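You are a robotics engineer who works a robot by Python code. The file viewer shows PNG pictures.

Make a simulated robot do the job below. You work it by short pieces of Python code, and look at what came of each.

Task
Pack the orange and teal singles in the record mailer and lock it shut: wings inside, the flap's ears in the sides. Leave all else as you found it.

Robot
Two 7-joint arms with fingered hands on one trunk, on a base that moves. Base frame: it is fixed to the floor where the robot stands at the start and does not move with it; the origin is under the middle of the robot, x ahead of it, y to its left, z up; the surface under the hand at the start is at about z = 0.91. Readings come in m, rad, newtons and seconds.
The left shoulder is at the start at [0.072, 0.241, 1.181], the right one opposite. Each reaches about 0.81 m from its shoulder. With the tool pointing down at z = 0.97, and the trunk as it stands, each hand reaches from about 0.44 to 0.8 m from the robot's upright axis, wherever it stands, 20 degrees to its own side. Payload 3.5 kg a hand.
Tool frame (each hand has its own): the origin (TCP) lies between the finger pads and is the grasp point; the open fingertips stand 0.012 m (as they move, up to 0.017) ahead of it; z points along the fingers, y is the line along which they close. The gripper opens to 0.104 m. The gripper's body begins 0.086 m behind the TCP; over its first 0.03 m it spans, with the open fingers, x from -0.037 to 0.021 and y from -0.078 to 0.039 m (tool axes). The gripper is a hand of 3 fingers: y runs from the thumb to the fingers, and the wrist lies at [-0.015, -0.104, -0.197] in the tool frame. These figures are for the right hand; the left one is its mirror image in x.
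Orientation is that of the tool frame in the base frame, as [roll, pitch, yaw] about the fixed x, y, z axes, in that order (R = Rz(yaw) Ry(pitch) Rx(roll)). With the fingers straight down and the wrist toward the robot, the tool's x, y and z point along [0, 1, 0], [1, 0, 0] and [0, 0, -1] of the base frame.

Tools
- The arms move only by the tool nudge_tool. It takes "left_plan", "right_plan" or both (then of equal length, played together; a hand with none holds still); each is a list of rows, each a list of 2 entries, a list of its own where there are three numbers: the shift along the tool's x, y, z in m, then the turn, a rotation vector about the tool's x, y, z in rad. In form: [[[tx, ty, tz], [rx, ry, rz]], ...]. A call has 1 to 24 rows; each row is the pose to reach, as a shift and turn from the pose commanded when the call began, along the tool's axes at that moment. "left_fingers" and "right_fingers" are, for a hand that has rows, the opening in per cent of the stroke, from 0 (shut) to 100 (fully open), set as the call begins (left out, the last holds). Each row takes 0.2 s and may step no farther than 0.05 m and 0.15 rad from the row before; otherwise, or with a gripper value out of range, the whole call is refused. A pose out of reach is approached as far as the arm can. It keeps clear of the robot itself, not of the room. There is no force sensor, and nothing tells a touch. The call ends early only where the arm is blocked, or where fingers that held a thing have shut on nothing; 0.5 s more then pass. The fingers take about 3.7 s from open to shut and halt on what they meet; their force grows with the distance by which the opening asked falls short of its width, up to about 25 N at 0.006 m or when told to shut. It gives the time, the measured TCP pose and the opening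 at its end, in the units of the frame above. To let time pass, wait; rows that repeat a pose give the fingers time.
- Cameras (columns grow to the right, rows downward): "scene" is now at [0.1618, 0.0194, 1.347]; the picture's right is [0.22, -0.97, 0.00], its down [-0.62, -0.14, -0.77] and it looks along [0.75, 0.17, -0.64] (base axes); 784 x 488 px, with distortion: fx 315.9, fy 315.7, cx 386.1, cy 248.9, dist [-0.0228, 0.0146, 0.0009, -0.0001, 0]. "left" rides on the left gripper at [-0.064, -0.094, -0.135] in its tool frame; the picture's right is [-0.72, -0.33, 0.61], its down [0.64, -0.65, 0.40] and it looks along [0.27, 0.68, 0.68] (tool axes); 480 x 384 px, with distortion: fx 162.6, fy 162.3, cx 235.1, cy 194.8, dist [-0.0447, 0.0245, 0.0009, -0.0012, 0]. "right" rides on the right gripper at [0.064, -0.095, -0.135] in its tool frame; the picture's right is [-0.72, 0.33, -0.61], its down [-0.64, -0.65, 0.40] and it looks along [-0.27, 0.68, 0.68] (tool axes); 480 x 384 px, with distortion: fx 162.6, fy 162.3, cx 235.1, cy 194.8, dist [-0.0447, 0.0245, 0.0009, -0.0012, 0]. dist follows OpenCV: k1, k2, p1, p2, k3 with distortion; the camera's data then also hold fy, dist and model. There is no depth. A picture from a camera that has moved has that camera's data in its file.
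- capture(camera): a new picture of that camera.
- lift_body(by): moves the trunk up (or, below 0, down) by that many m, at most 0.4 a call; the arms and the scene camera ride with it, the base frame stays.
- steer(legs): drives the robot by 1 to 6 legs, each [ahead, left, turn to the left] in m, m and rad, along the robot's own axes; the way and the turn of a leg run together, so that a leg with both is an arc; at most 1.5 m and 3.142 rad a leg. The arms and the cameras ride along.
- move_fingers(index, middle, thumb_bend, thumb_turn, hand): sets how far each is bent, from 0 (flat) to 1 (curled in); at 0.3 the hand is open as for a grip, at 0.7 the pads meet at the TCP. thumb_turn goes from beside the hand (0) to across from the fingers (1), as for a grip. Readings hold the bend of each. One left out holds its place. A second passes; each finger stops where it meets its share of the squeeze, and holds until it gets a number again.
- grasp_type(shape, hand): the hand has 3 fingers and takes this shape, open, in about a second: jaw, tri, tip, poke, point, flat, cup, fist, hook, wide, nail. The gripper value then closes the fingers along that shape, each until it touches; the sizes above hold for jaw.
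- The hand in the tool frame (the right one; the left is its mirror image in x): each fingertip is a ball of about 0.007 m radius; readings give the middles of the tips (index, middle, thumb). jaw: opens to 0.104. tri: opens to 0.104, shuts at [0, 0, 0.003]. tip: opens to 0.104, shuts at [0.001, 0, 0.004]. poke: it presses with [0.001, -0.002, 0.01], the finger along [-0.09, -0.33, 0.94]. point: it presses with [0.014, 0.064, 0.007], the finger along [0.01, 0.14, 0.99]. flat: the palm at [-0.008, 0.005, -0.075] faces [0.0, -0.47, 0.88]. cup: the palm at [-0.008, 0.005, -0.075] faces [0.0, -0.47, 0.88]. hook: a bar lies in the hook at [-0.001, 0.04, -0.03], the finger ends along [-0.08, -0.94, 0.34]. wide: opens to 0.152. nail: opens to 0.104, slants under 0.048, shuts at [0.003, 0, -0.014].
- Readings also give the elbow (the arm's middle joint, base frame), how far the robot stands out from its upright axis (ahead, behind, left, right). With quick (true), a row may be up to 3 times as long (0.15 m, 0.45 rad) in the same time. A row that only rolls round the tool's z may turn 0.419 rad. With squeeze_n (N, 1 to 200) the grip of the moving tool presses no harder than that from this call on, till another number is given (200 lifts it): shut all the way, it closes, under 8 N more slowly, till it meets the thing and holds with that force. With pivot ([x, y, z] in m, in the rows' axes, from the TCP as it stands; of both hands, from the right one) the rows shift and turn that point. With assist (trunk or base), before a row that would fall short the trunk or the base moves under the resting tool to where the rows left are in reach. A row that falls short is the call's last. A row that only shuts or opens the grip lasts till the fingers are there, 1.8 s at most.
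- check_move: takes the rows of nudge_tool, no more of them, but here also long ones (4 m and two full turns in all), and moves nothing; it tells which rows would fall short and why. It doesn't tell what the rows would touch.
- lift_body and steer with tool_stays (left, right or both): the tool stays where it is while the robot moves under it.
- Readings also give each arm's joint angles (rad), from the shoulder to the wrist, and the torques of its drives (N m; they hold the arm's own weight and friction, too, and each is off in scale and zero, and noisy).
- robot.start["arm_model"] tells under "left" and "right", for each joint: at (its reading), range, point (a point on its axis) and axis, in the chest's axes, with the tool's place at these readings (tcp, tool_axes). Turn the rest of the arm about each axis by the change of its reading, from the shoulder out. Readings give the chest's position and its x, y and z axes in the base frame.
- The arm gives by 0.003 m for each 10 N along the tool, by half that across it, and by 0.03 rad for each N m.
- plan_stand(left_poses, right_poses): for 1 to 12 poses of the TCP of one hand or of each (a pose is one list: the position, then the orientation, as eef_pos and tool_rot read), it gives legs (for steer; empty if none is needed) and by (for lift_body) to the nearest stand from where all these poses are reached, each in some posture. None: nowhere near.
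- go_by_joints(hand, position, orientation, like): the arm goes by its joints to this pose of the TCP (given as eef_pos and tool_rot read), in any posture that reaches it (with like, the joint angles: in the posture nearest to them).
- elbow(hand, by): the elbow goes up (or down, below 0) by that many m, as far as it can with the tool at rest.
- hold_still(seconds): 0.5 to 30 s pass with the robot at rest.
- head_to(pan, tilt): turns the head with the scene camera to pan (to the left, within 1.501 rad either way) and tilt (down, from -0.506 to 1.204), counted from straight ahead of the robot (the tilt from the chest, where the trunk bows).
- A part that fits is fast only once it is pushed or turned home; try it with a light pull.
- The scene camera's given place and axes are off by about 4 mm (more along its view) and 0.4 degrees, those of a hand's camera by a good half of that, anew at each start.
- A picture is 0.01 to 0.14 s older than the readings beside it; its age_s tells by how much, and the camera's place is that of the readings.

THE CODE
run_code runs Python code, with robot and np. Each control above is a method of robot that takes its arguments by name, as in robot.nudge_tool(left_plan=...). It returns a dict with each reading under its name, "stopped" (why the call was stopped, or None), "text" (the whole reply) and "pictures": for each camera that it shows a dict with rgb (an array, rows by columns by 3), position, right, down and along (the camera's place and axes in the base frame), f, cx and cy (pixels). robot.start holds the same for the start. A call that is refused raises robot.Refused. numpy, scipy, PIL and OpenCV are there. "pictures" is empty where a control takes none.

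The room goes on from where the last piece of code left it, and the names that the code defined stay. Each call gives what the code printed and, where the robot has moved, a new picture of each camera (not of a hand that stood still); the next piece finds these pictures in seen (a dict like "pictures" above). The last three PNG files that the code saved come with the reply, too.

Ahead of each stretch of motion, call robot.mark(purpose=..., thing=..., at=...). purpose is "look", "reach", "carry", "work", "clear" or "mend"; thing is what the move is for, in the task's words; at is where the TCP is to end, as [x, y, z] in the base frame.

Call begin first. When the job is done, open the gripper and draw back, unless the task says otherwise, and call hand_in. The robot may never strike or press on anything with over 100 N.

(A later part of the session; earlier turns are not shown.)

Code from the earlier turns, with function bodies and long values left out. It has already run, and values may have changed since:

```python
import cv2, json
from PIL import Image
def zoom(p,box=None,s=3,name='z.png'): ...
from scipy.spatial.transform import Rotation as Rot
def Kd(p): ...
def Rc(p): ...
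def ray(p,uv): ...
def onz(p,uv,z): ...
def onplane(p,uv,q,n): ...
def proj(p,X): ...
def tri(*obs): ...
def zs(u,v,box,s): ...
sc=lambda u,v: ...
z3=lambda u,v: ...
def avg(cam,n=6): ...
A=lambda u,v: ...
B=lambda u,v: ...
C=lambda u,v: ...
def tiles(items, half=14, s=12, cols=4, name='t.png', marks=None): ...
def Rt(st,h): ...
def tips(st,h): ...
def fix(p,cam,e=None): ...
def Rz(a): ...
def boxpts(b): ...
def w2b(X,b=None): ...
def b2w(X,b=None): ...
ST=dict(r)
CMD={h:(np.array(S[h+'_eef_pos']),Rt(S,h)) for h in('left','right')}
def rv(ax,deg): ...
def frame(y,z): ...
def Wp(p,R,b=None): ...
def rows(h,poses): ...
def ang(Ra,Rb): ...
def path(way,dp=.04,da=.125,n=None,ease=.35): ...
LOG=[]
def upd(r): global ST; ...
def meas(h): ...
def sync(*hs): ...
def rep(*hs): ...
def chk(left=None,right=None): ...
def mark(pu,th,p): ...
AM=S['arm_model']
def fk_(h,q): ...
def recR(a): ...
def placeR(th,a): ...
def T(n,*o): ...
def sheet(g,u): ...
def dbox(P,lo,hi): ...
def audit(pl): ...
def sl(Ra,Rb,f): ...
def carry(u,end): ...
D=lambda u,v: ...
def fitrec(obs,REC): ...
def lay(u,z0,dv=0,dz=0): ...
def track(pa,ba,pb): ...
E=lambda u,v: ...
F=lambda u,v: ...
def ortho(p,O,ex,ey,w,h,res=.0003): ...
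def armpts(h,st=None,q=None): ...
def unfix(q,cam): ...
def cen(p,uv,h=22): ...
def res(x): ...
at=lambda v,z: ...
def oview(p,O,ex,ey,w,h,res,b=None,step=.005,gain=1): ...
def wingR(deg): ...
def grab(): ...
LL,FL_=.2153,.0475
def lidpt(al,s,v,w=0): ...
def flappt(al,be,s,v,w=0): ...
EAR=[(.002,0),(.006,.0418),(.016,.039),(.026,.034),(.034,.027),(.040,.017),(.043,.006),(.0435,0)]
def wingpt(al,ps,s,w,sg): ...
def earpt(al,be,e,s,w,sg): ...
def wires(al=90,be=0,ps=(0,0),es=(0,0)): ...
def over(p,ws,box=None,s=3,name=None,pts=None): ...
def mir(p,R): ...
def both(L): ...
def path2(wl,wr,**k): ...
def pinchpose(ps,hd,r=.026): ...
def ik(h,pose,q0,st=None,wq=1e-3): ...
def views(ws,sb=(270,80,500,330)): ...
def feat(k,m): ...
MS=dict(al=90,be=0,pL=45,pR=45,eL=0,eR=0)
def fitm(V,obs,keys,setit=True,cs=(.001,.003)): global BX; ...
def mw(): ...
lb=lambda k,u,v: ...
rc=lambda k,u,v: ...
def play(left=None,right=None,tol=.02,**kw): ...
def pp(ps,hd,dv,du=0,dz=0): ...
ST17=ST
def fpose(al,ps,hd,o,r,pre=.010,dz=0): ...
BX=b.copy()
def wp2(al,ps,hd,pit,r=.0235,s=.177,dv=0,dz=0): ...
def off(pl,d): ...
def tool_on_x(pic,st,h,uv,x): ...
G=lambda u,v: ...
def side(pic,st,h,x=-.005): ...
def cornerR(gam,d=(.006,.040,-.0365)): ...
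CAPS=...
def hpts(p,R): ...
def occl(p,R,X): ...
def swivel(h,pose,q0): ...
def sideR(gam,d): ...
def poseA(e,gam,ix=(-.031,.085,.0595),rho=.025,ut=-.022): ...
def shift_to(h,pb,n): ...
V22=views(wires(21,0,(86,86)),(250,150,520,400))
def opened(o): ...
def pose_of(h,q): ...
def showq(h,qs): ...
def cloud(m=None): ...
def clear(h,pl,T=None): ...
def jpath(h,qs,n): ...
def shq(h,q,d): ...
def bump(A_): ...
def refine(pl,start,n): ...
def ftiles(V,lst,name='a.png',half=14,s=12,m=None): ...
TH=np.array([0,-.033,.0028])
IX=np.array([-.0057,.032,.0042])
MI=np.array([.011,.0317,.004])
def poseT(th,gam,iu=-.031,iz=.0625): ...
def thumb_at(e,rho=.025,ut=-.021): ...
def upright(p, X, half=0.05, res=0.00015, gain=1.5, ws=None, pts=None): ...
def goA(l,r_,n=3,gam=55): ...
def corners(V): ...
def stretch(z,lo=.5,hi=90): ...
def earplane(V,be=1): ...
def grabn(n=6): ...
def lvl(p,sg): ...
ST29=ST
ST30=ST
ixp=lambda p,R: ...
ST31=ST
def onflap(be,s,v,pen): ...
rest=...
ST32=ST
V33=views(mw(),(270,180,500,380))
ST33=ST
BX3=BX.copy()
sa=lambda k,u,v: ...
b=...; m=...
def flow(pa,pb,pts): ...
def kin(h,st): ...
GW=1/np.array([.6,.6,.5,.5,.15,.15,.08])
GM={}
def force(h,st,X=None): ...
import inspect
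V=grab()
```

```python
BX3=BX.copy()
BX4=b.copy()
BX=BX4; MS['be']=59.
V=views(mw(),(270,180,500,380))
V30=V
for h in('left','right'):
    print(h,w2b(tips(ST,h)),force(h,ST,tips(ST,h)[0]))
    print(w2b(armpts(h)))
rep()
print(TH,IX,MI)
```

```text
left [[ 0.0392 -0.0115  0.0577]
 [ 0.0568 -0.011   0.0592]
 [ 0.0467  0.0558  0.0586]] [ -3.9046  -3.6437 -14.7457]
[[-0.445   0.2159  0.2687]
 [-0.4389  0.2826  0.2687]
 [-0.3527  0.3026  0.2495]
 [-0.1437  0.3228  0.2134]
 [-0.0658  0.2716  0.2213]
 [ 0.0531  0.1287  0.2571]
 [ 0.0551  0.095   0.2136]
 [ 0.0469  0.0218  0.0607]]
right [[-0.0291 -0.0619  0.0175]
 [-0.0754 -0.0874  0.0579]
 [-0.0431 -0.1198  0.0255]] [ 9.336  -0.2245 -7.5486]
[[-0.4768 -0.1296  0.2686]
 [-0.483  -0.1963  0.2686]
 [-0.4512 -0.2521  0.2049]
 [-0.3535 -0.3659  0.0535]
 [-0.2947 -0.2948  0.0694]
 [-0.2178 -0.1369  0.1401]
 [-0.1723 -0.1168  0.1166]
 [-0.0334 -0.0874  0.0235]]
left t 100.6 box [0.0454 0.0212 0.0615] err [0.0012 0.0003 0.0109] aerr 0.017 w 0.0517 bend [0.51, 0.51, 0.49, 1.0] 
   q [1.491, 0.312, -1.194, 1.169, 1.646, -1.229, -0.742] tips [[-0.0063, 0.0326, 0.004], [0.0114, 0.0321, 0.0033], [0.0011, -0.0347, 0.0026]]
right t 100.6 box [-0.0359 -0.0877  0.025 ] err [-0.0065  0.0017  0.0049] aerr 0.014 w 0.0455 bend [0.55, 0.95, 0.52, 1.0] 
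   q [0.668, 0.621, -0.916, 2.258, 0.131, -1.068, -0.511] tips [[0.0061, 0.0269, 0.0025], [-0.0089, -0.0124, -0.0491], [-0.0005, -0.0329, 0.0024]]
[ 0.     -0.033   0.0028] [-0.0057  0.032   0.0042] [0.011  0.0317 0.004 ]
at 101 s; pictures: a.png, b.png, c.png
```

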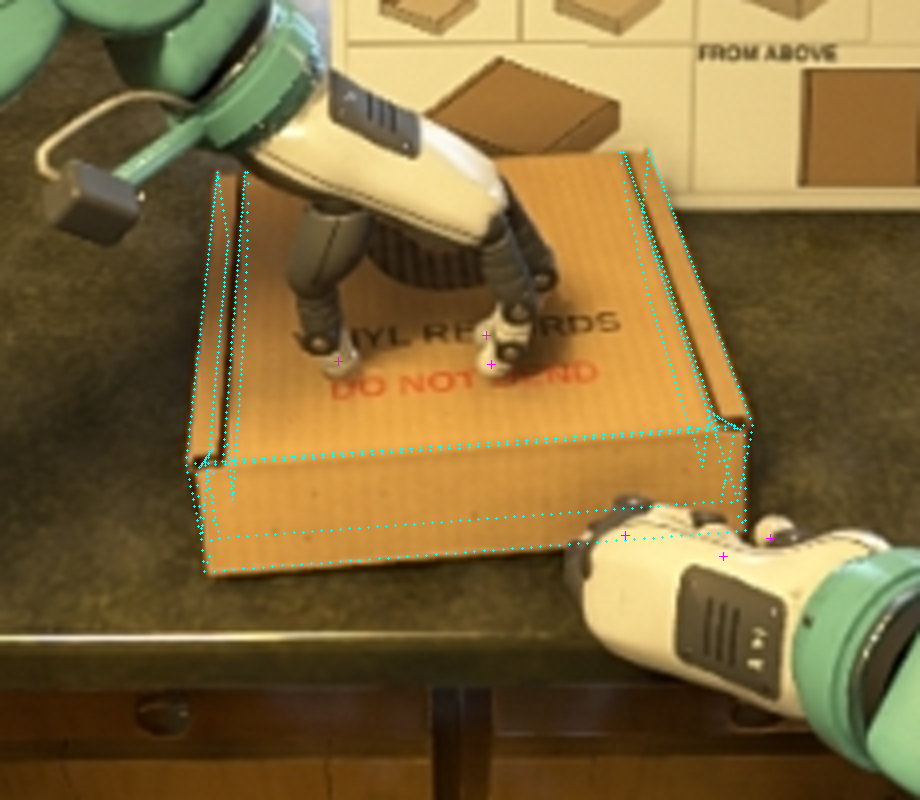

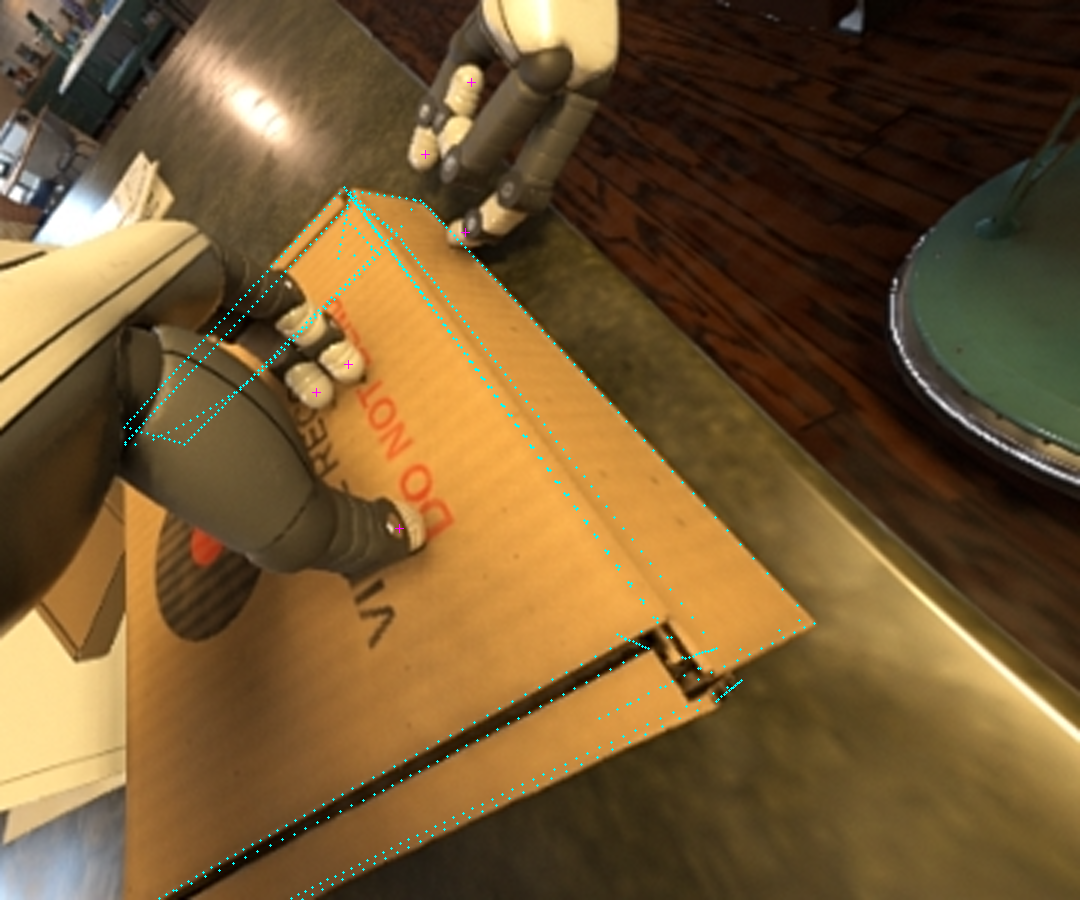

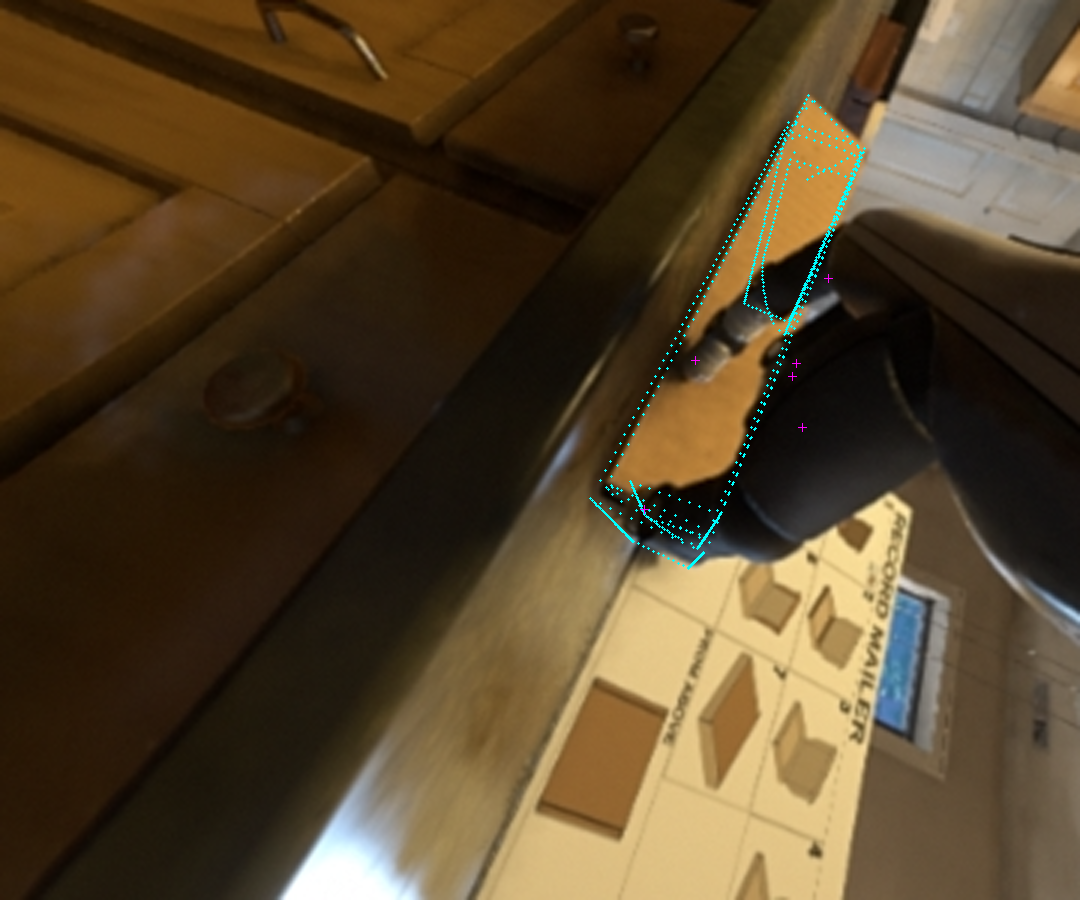

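```python
for h in('left','right'):
    Y,ax=kin(h,ST);P=armpts(h,ST);X=tips(ST,h)[0] if h=='right' else np.array(ST['left_eef_pos'])
    J=np.cross(ax,X-P[:7]);res=np.array(ST[h+'_joint torques'])-Y@GM[h]
    F=force(h,ST,X);print(h,'res',res,'\n fit',J@(Rz(BX[2])@F),F,GW)
print(CAPS)
def rp(be,s,v,pen,gam=32,d=(-.001,.064,.001)): return Wp(*mir(*ixp(onflap(be,s,-v,pen),sideR(gam,d))))
A=(CMD['right'][0]+Rz(BX[2])@np.array([-.007,.004,.009]),CMD['right'][1])
B=rp(59,.036,.052,-.001)
print('A idx',w2b(A[0]+A[1]@(IX*[-1,1,1])),'want',onflap(59,.036,-.06,0))
pl=path([CMD['right'],A,B],dp=.03)
for p,R in pl: print(w2b(p+R@(IX*[-1,1,1])),w2b(p+R@TH))
print(clear('right',pl))
pp=[rp(be,.036,.052,pen) for be,pen in((59,.004),(66,.009),(75,.011),(84,.012),(90,.013))]
print(chk(right=pl+pp))
print(clear('right',[rp(90,.036,.052,0)],cloud(dict(MS,be=90))))
p,R=rp(90,.036,.052,0);pb,Rb_=w2b(p),Rz(BX[2]).T@R@np.diag([-1,1,1.])
for P,r_ in hpts(pb,Rb_): print(P[0],P[-1],r_)
```

```text
left res [-9.7171  0.1159 -5.7657 -0.4613  0.     -1.3137  0.1912] 
 fit [-8.8453 -1.4943 -5.8487 -0.22   -0.1762 -1.5023  0.0411] [ -4.2458  -2.2262 -15.8291] [ 1.6667  1.6667  2.      2.      6.6667  6.6667 12.5   ]
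right res [-0.8229  2.2671 -0.1293 -4.301  -0.2493 -0.8865 -0.0591] 
 fit [-0.978   1.688  -0.0872 -4.2524 -0.2853 -0.9465 -0.0728] [ 9.336  -0.2245 -7.5486] [ 1.6667  1.6667  2.      2.      6.6667  6.6667 12.5   ]
[([-0.01, 0.03, -0.08], [-0.008, 0.042, -0.036], 0.01), ([-0.008, 0.042, -0.036], [-0.007, 0.037, -0.01], 0.009), ([-0.007, 0.037, -0.01], array([-0.006 ,  0.0275,  0.004 ]), 0.008), ([0.014, 0.031, -0.082], [0.012, 0.046, -0.036], 0.01), ([0.012, 0.046, -0.036], [0.011, 0.039, -0.01], 0.009), ([0.011, 0.039, -0.01], array([0.011, 0.028, 0.004]), 0.008), ([-0.003, -0.027, -0.085], [-0.002, -0.036, -0.063], 0.016), ([0, -0.042, -0.05], [0, -0.038, -0.017], 0.0105), ([0, -0.038, -0.017], array([ 0.    , -0.0276,  0.003 ]), 0.009), ([-0.008, 0.025, -0.088], [-0.005, -0.045, -0.12], 0.017), ([0.012, 0.025, -0.088], [0.02, -0.045, -0.12], 0.017), ([0.012, -0.06, -0.14], [0.015, -0.104, -0.197], 0.035)]
A idx [-0.0264 -0.0554  0.0205] want [-0.0287 -0.06    0.023 ]
[-0.0265 -0.0471  0.0206] [-0.0435 -0.1095  0.0293]
[-0.0278 -0.0169  0.0214] [-0.041  -0.0805  0.0283]
[-0.0289  0.0132  0.0223] [-0.0369 -0.0514  0.0268]
[-0.0294  0.0386  0.0231] [-0.0329 -0.0265  0.0254]
[-0.0295  0.052   0.0235] [-0.0306 -0.0132  0.0246]
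[[0.002  0.0126]
 [0.0031 0.0133]
 [0.0041 0.0141]
 [0.0044 0.0148]
 [0.0045 0.0151]]
every row is in reach
right fingertips at the last pose, as now bent (base frame): [[0.453, 0.124, 0.926], [0.436, 0.071, 0.963], [0.479, 0.07, 0.927]]
[[-0.0046  0.0045]]
[-0.0853  0.0504  0.0538] [-0.0464  0.0622  0.0331] 0.01
[-0.0464  0.0622  0.0331] [-0.024   0.0571  0.0198] 0.009
[-0.024   0.0571  0.0198] [-0.012   0.0475  0.0125] 0.008
[-0.0742  0.0494  0.0753] [-0.0356  0.0645  0.0502] 0.01
[-0.0356  0.0645  0.0502] [-0.0144  0.0576  0.0351] 0.009
[-0.0144  0.0576  0.0351] [-0.003   0.0466  0.0269] 0.008
[-0.0883 -0.007   0.0584] [-0.0695 -0.0161  0.047 ] 0.016
[-0.0577 -0.0222  0.0414] [-0.0295 -0.0182  0.0242] 0.0105
[-0.0295 -0.0182  0.0242] [-0.0121 -0.0079  0.0143] 0.009
[-0.0912  0.0452  0.0594] [-0.1198 -0.0248  0.074 ] 0.017
[-0.0807  0.0436  0.0763] [-0.1066 -0.0268  0.0952] 0.017
[-0.1285 -0.0411  0.0979] [-0.1772 -0.0852  0.1276] 0.035
at 101 s; pictures: scene
```

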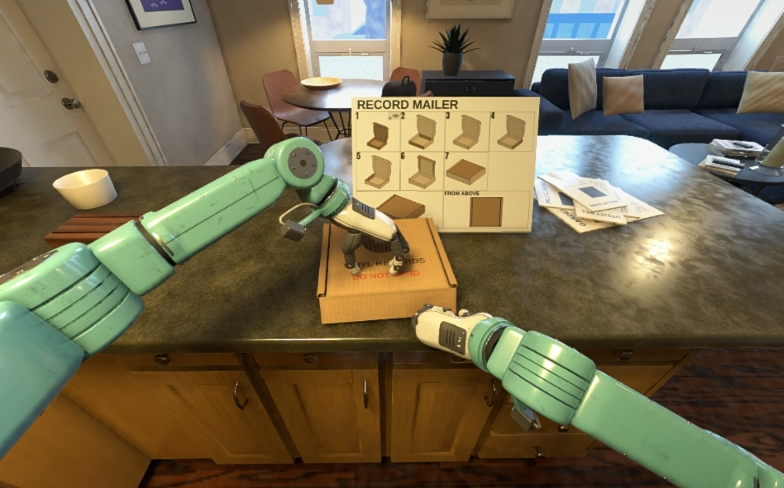

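```python
A=(CMD['right'][0]+Rz(BX[2])@np.array([-.0096,.006,.0115]),CMD['right'][1])
sl_=[A]+path([A,rp(59,.036,.052,-.0005)],dp=.03)
pp=[rp(be,.036,.052,pen) for be,pen in((59,.004),(62,.007),(66,.009),(69,.010))]
R_=sl_+pp
L0=CMD['left']
dL=np.array([-.007,0,-.011])
L_=[off([L0],dL*f)[0] for f in np.r_[np.zeros(len(sl_)-3),.2,.4,.6,.8,.9,1,1]]
print(len(R_),len(L_));t=chk(L_,R_);print(t);assert t.startswith('every')
mark('work','flap of the record mailer, pushed home so the ears go in the sides',R_[-1][0])
play(L_,R_,tol=.035)
for h in('left','right'):
    print(h,w2b(tips(ST,h)),force(h,ST))
MS['be']=69
V=views(mw(),(270,180,500,380));V31=V
print(flow(V30['scene'],V['scene'],[(487,212),(512,130),(450,103),(590,190),(432,218),(325,223),(456,285),(318,295),(322,323)]))
```

```text
10 10
every row is in reach
left fingertips at the last pose, as now bent (base frame): [[0.506, 0.086, 0.948], [0.521, 0.094, 0.948], [0.483, 0.15, 0.947]]
right fingertips at the last pose, as now bent (base frame): [[0.438, 0.117, 0.928], [0.422, 0.065, 0.965], [0.465, 0.063, 0.929]]
left t 103.1 box [0.0416 0.0207 0.0604] err [ 0.0044 -0.0002  0.0208] aerr 0.028 w 0.0503 bend [0.51, 0.51, 0.5, 1.0] 
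   q [1.482, 0.328, -1.194, 1.211, 1.628, -1.216, -0.723] tips [[-0.0051, 0.0319, 0.0041], [0.0114, 0.0321, 0.0033], [0.0036, -0.0342, 0.0012]]
right t 103.1 box [-0.0246  0.0208  0.0253] err [-0.0082  0.0011  0.0053] aerr 0.003 w 0.0509 bend [0.52, 0.95, 0.51, 1.0] 
   q [0.775, 0.442, -1.016, 2.077, 0.288, -0.878, -0.613] tips [[0.0065, 0.0308, 0.0044], [-0.0089, -0.0124, -0.0491], [0.0002, -0.0337, 0.0028]]
left [[ 0.0366 -0.0113  0.0564]
 [ 0.0531 -0.0115  0.0582]
 [ 0.0453  0.0549  0.059 ]] [-11.9544  -5.9398 -30.8221]
right [[-0.023   0.052   0.0197]
 [-0.0622  0.0076  0.0579]
 [-0.0238 -0.0128  0.0213]] [11.4575  1.5349 -5.0588]
[[-0.43  0.54]
 [-0.1   0.25]
 [-0.04  0.3 ]
 [-0.2   0.17]
 [ 0.    0.06]
 [-0.28  2.63]
 [-0.11 -0.27]
 [ 0.31 -0.12]
 [ 0.55 -1.27]]
at 103 s; pictures: scene, right, left, a.png, b.png, c.png
```

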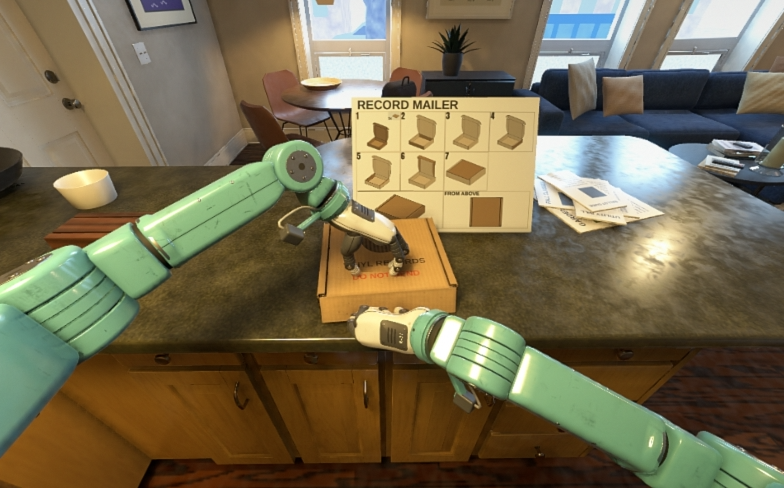

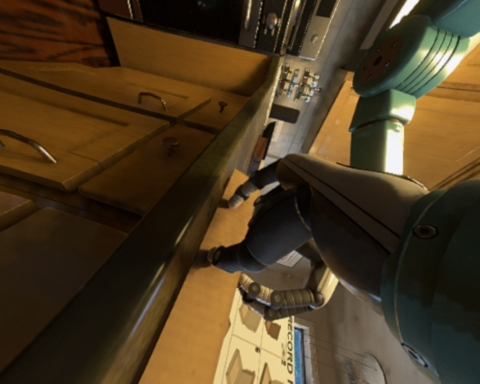

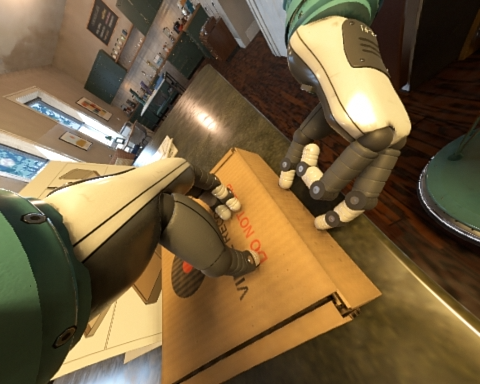

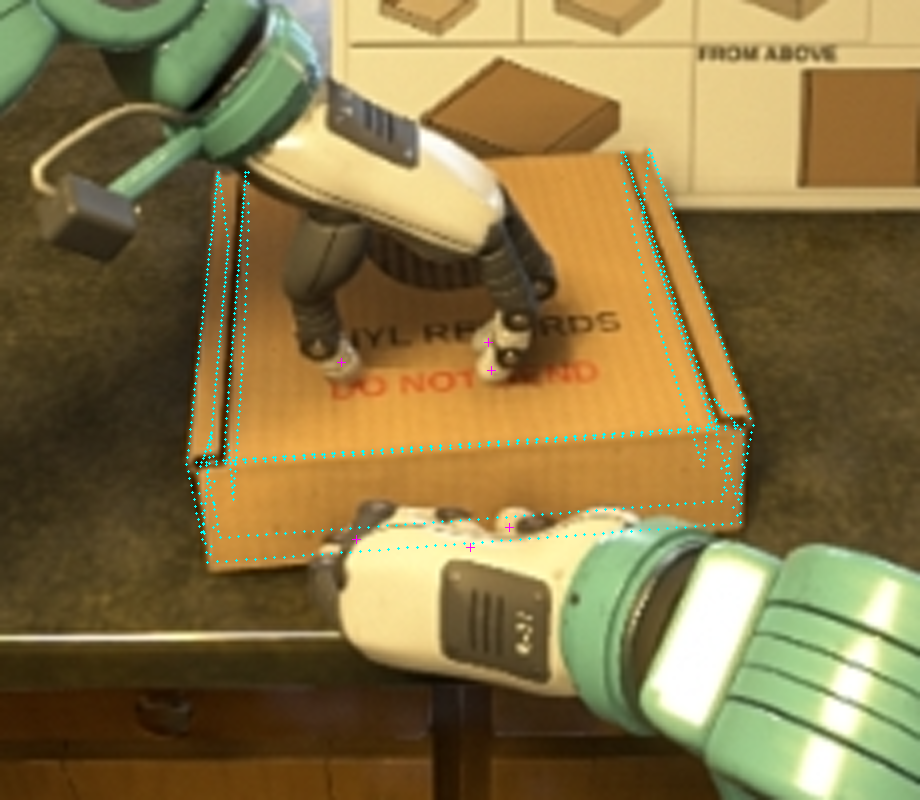

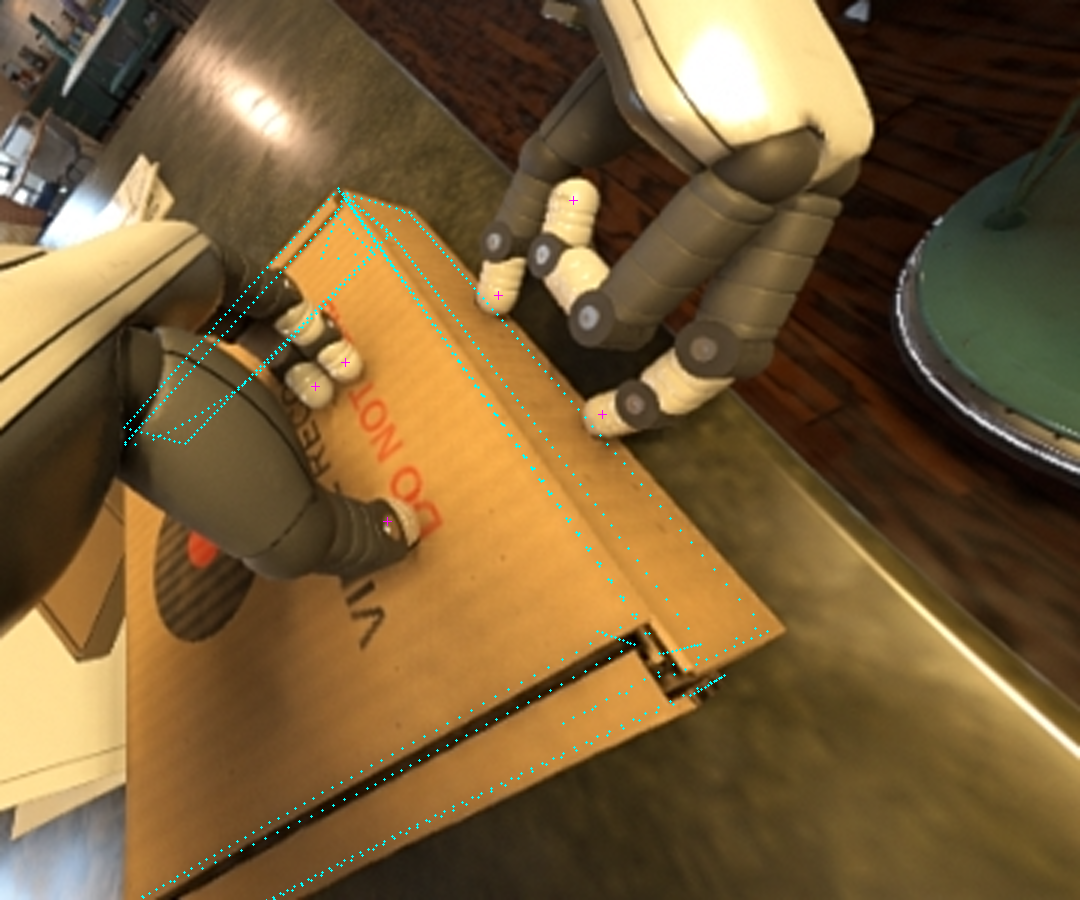

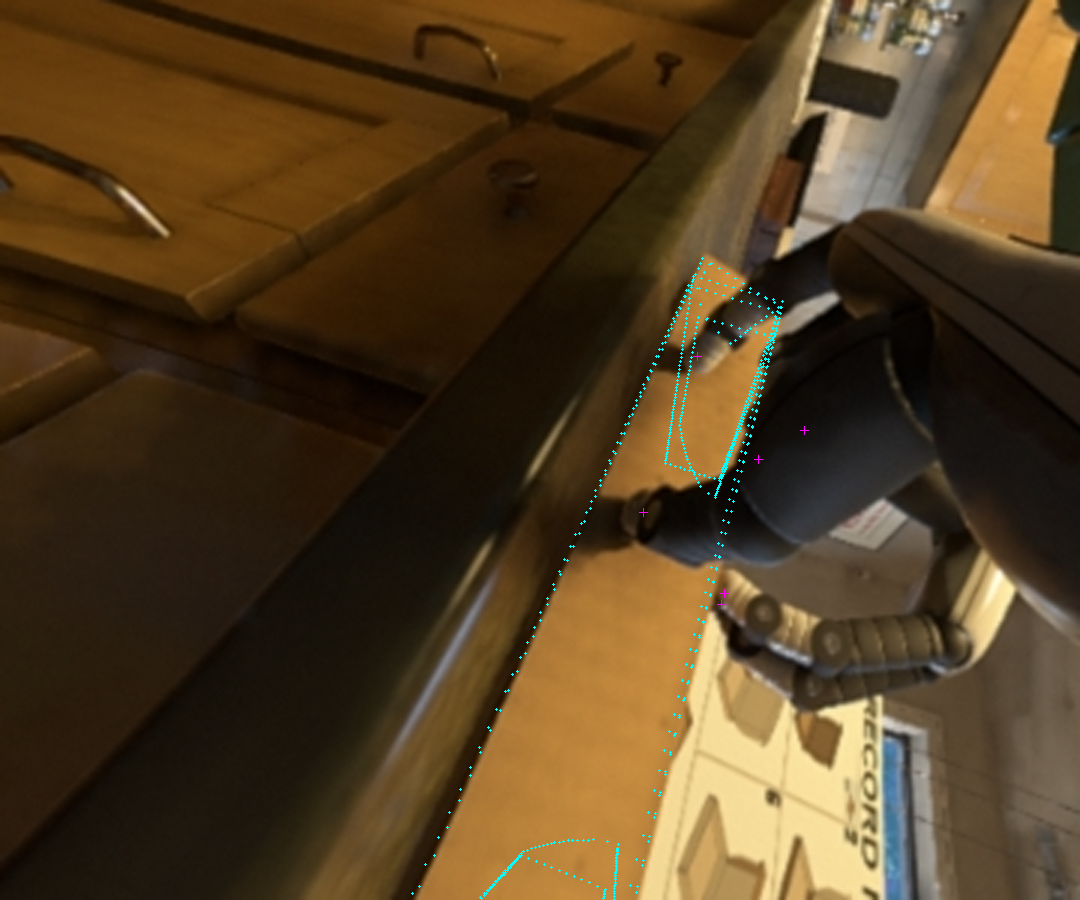

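```python
R_=[rp(be,s,.052,pen) for be,s,pen in((73,.036,.0105),(77,.036,.011),(81,.0358,.0115),(85,.0356,.012),(88,.0355,.012),(90,.0355,.012))]
t=chk(None,R_);assert t.startswith('every'),t
mark('work','flap of the record mailer, pushed home so the ears go in the sides',R_[-1][0])
play(None,R_,tol=.035)
def look():
    global V
    for h in('left','right'):
        print(h,w2b(tips(ST,h)),force(h,ST))
    V=views(mw(),(270,180,500,380))
    print(flow(V30['scene'],V['scene'],[(487,212),(512,130),(450,103),(590,190),(432,218),(456,285),(318,295),(322,323)]))
MS['be']=86
look();V32=V
```

```text
right t 105.0 box [-0.013   0.0209  0.0233] err [-0.0116  0.0013  0.005 ] aerr 0.004 w 0.0514 bend [0.51, 0.95, 0.5, 0.99] 
   q [0.798, 0.431, -1.018, 2.025, 0.314, -0.852, -0.625] tips [[0.0082, 0.032, 0.004], [-0.0089, -0.0124, -0.0491], [0.0018, -0.034, 0.003]]
left [[ 0.0343 -0.0103  0.0574]
 [ 0.051  -0.0107  0.0586]
 [ 0.0387  0.0541  0.0581]] [ -8.9934  -6.381  -31.6036]
right [[-0.0126  0.0535  0.0166]
 [-0.0504  0.0077  0.056 ]
 [-0.0129 -0.0128  0.0177]] [17.7059  2.1159 -4.4564]
[[-0.02 -0.79]
 [-0.52  0.47]
 [-0.3   0.55]
 [-0.53  0.26]
 [-0.23  0.13]
 [-0.66 -0.73]
 [ 0.46 -0.64]
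 [34.56 15.54]]
at 105 s; pictures: scene, right, a.png, b.png, c.png
```

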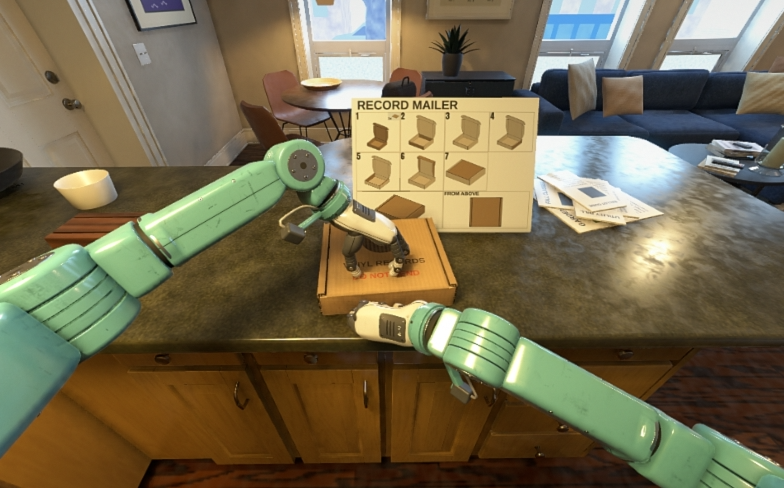

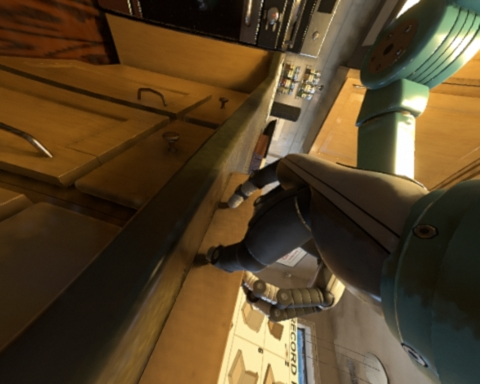

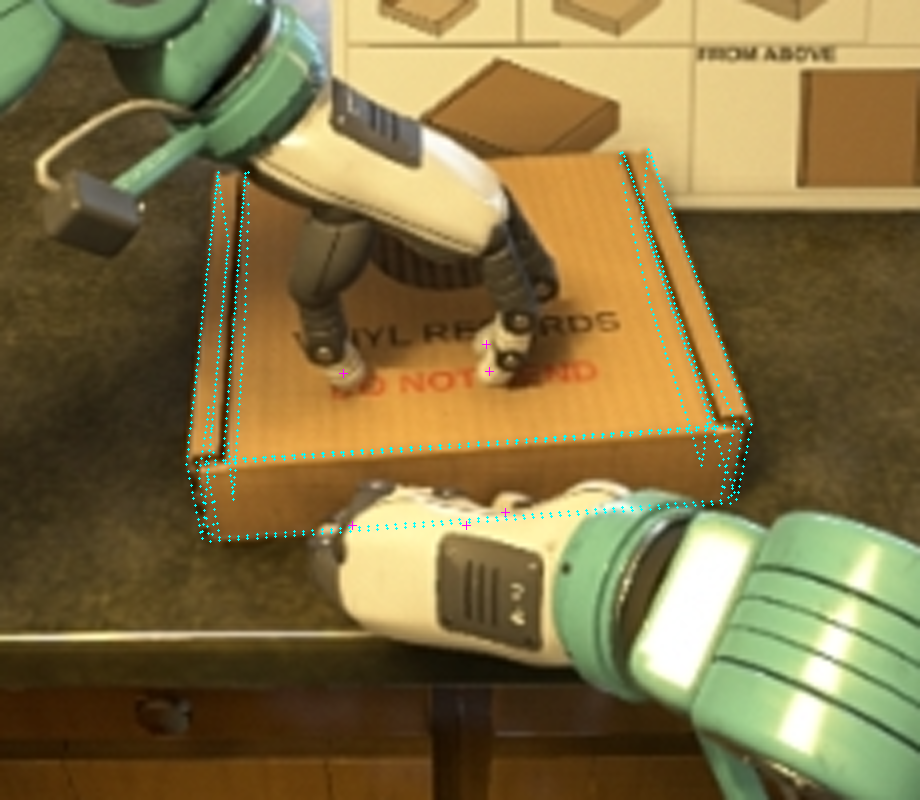

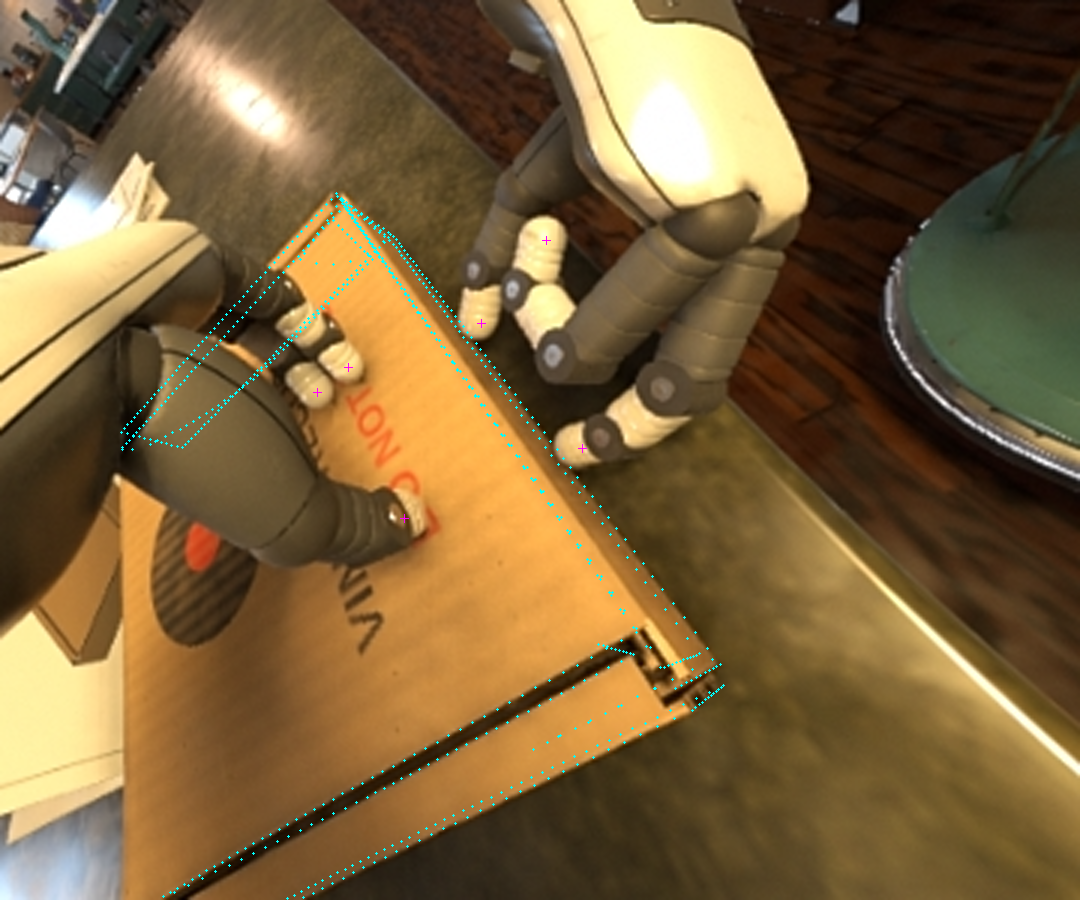

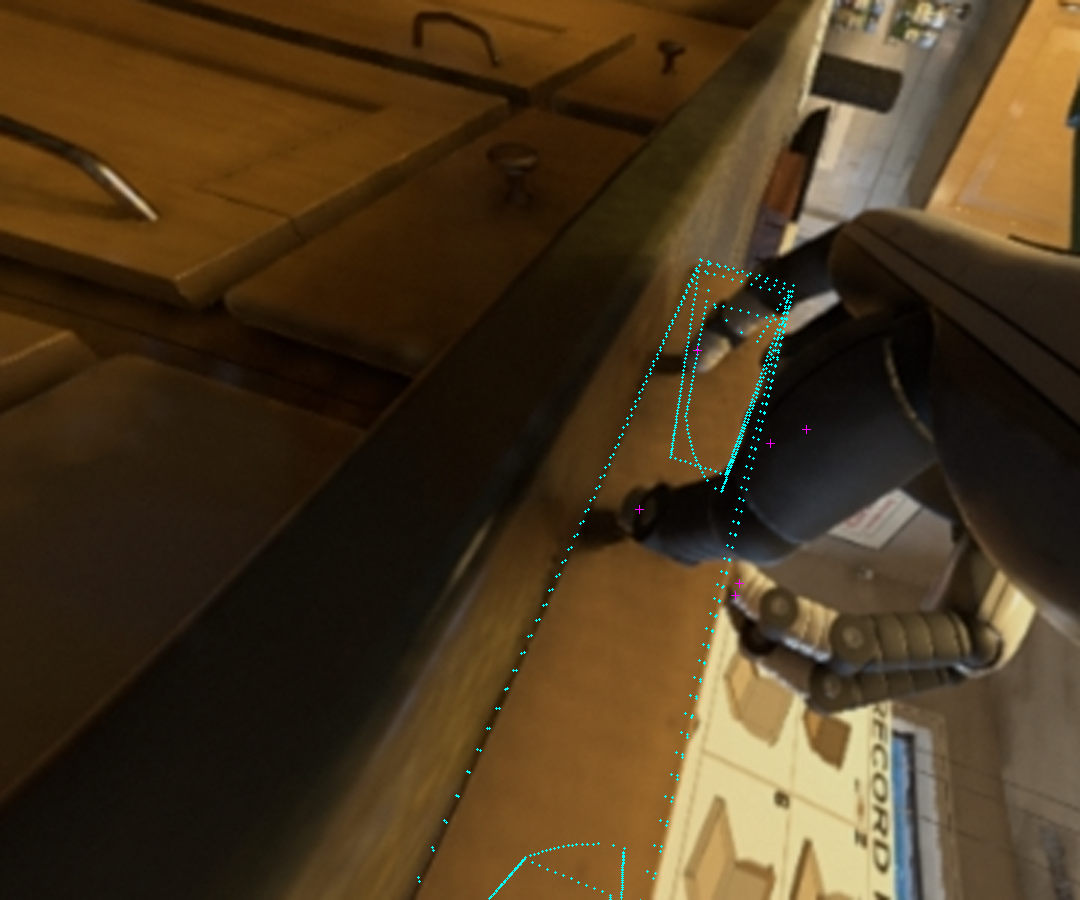

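```python
corners(V)
a=upright(V['left'],[-.002,.112,.03],half=.035,res=.0001,gain=1.5)[0]
c=upright(V['left'],[-.002,-.112,.03],half=.035,res=.0001,gain=1.5)[0]
Image.fromarray(np.hstack([a,c])).save('a.png')
g=dict(V['right']);g['rgb']=(255*(g['rgb']/255.)**.6).astype(np.uint8);zoom(g,(100,140,320,384),4,'b.png')
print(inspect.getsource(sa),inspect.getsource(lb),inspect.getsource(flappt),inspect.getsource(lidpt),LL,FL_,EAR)
```

```text
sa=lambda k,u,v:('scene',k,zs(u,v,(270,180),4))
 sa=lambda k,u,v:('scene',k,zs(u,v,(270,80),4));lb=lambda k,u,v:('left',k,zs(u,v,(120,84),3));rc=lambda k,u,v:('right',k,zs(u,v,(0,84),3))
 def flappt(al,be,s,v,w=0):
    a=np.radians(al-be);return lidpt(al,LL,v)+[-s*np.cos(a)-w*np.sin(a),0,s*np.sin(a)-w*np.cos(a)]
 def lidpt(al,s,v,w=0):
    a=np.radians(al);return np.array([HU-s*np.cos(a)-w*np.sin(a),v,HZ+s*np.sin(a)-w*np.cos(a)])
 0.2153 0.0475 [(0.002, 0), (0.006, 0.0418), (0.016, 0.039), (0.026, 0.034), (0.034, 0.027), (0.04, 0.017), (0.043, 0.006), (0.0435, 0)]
at 105 s; pictures: c.png, a.png, b.png
```

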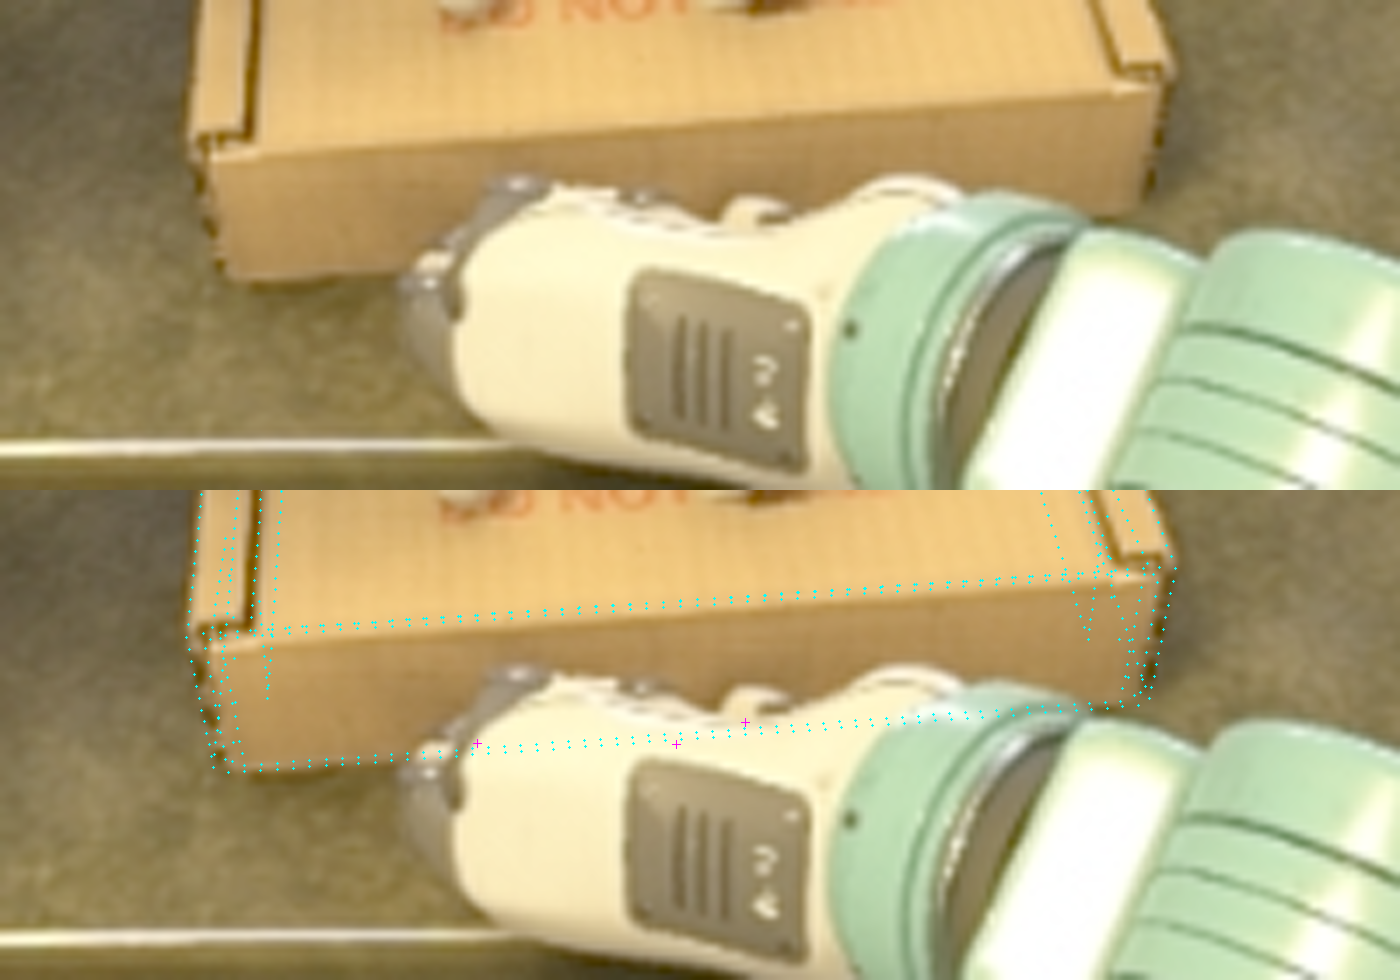

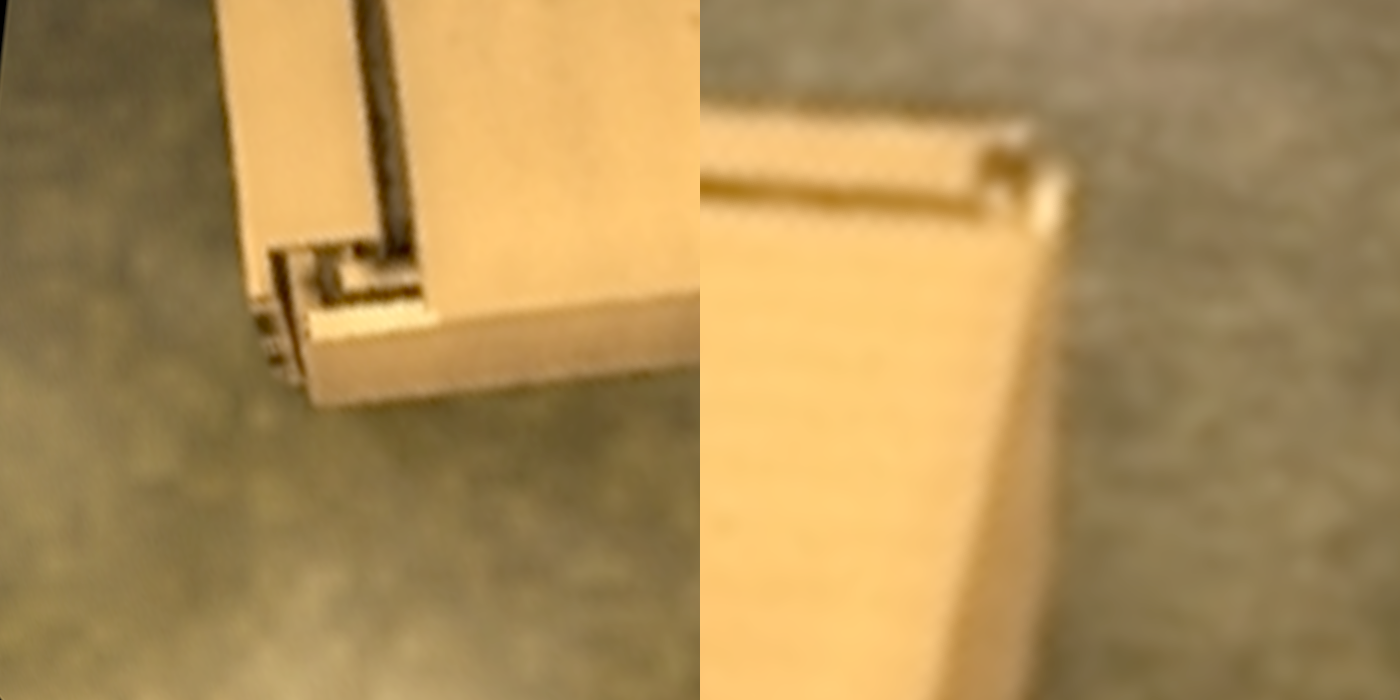

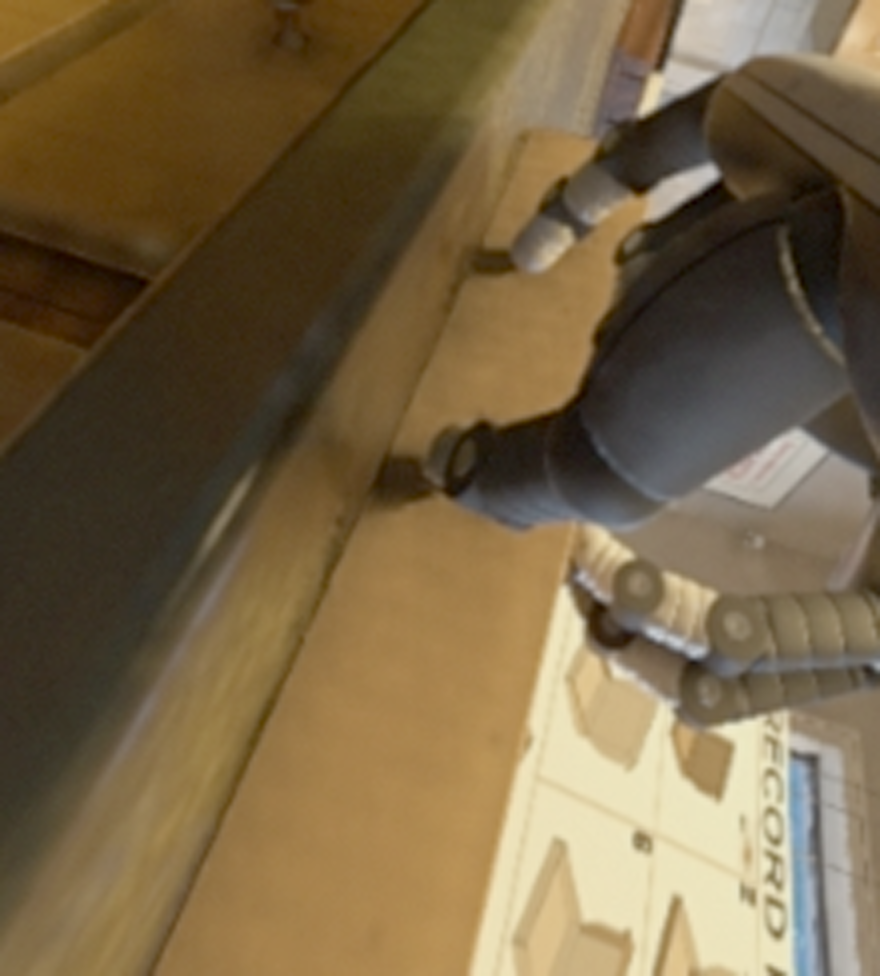

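```python
def topv(p,z,u0=-.02,u1=.03,v0=.085,v1=.135,res=.0001):
    R=Rz(BX[2]);im=ortho(p,b2w([u1,v1,z]),R@[0,-1.,0],R@[-1.,0,0],v1-v0+1e-9,u1-u0+1e-9,res)
    im=np.ascontiguousarray((255*(im/255.)**.7).astype(np.uint8))
    for u in np.arange(u0,u1,.005):
        y=int(round((u1-u)/res));cv2.line(im,(0,y),(15,y),(0,255,255));cv2.putText(im,'%d'%round(u*1000),(18,y+4),0,.4,(0,255,255));cv2.line(im,(im.shape[1]-15,y),(im.shape[1],y),(0,255,255))
    return im
print(w2b(V['left']['position']))
Image.fromarray(np.hstack([topv(V['left'],z) for z in(.049,.0015)])).save('a.png')
```

```text
[-0.033   0.1155  0.1909]
at 105 s; pictures: a.png
```

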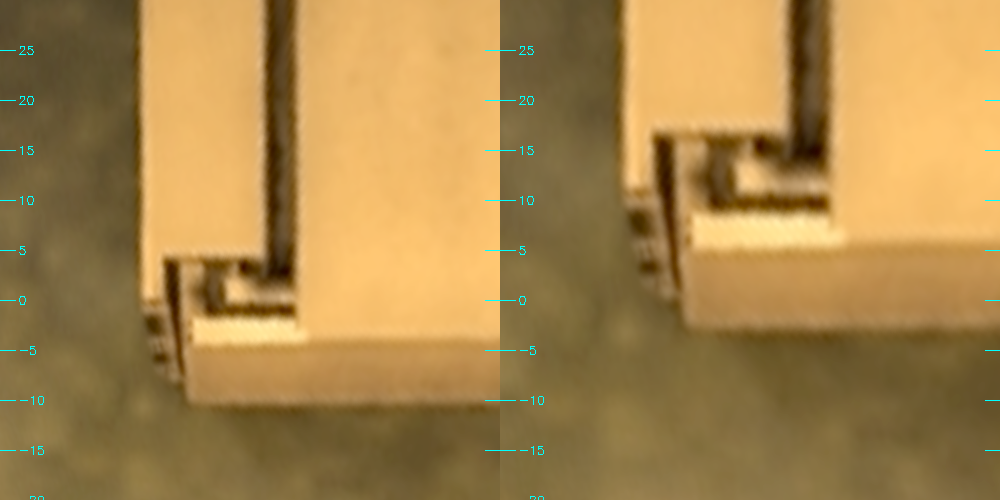

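```python
R0=CMD['right'];L0=CMD['left']
R_=[off([R0],d)[0] for d in([-.006,0,.0025],[-.013,0,.005],[-.024,0,.008],[-.034,0,.011])]
L_=[off([L0],np.array([.005,0,.008])*f)[0] for f in(.1,.5,.85,1)]
t=chk(L_,R_);assert t.startswith('every'),t
mark('clear','flap of the record mailer',R_[-1][0])
play(L_,R_,tol=.035)
MS['be']=90
look();V33=V
Image.fromarray(np.hstack([topv(V['left'],z) for z in(.049,.0015)])).save('c.png')
```

```text
left t 107.0 box [0.0413 0.0204 0.0603] err [-0.0008 -0.0004  0.0127] aerr 0.016 w 0.0497 bend [0.51, 0.51, 0.51, 0.99] 
   q [1.487, 0.314, -1.192, 1.185, 1.639, -1.234, -0.723] tips [[-0.0054, 0.0318, 0.0036], [0.0114, 0.0321, 0.0033], [-0.0028, -0.0331, 0.0031]]
right t 107.0 box [-0.0353  0.0187  0.0316] err [ 0.0002 -0.001   0.0023] aerr 0.004 w 0.0515 bend [0.5, 0.95, 0.51, 1.0] 
   q [0.763, 0.456, -1.012, 2.135, 0.276, -0.916, -0.599] tips [[0.0066, 0.0336, 0.0041], [-0.0089, -0.0124, -0.0491], [0.0, -0.0327, 0.0035]]
left [[ 0.0362 -0.0114  0.0568]
 [ 0.053  -0.0116  0.0578]
 [ 0.0386  0.0535  0.0568]] [  1.1173  -5.0204 -23.6714]
right [[-0.0339  0.0527  0.0263]
 [-0.0728  0.0054  0.0642]
 [-0.0336 -0.0139  0.0274]] [ 3.3833  2.4631 -1.9473]
[[-0.43  0.52]
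 [ 0.11 -0.04]
 [ 0.16 -0.12]
 [ 0.12 -0.03]
 [ 0.03  0.  ]
 [-0.37 -0.63]
 [ 0.29 -0.24]
 [36.08 24.89]]
at 107 s; pictures: scene, right, a.png, b.png, c.png
```

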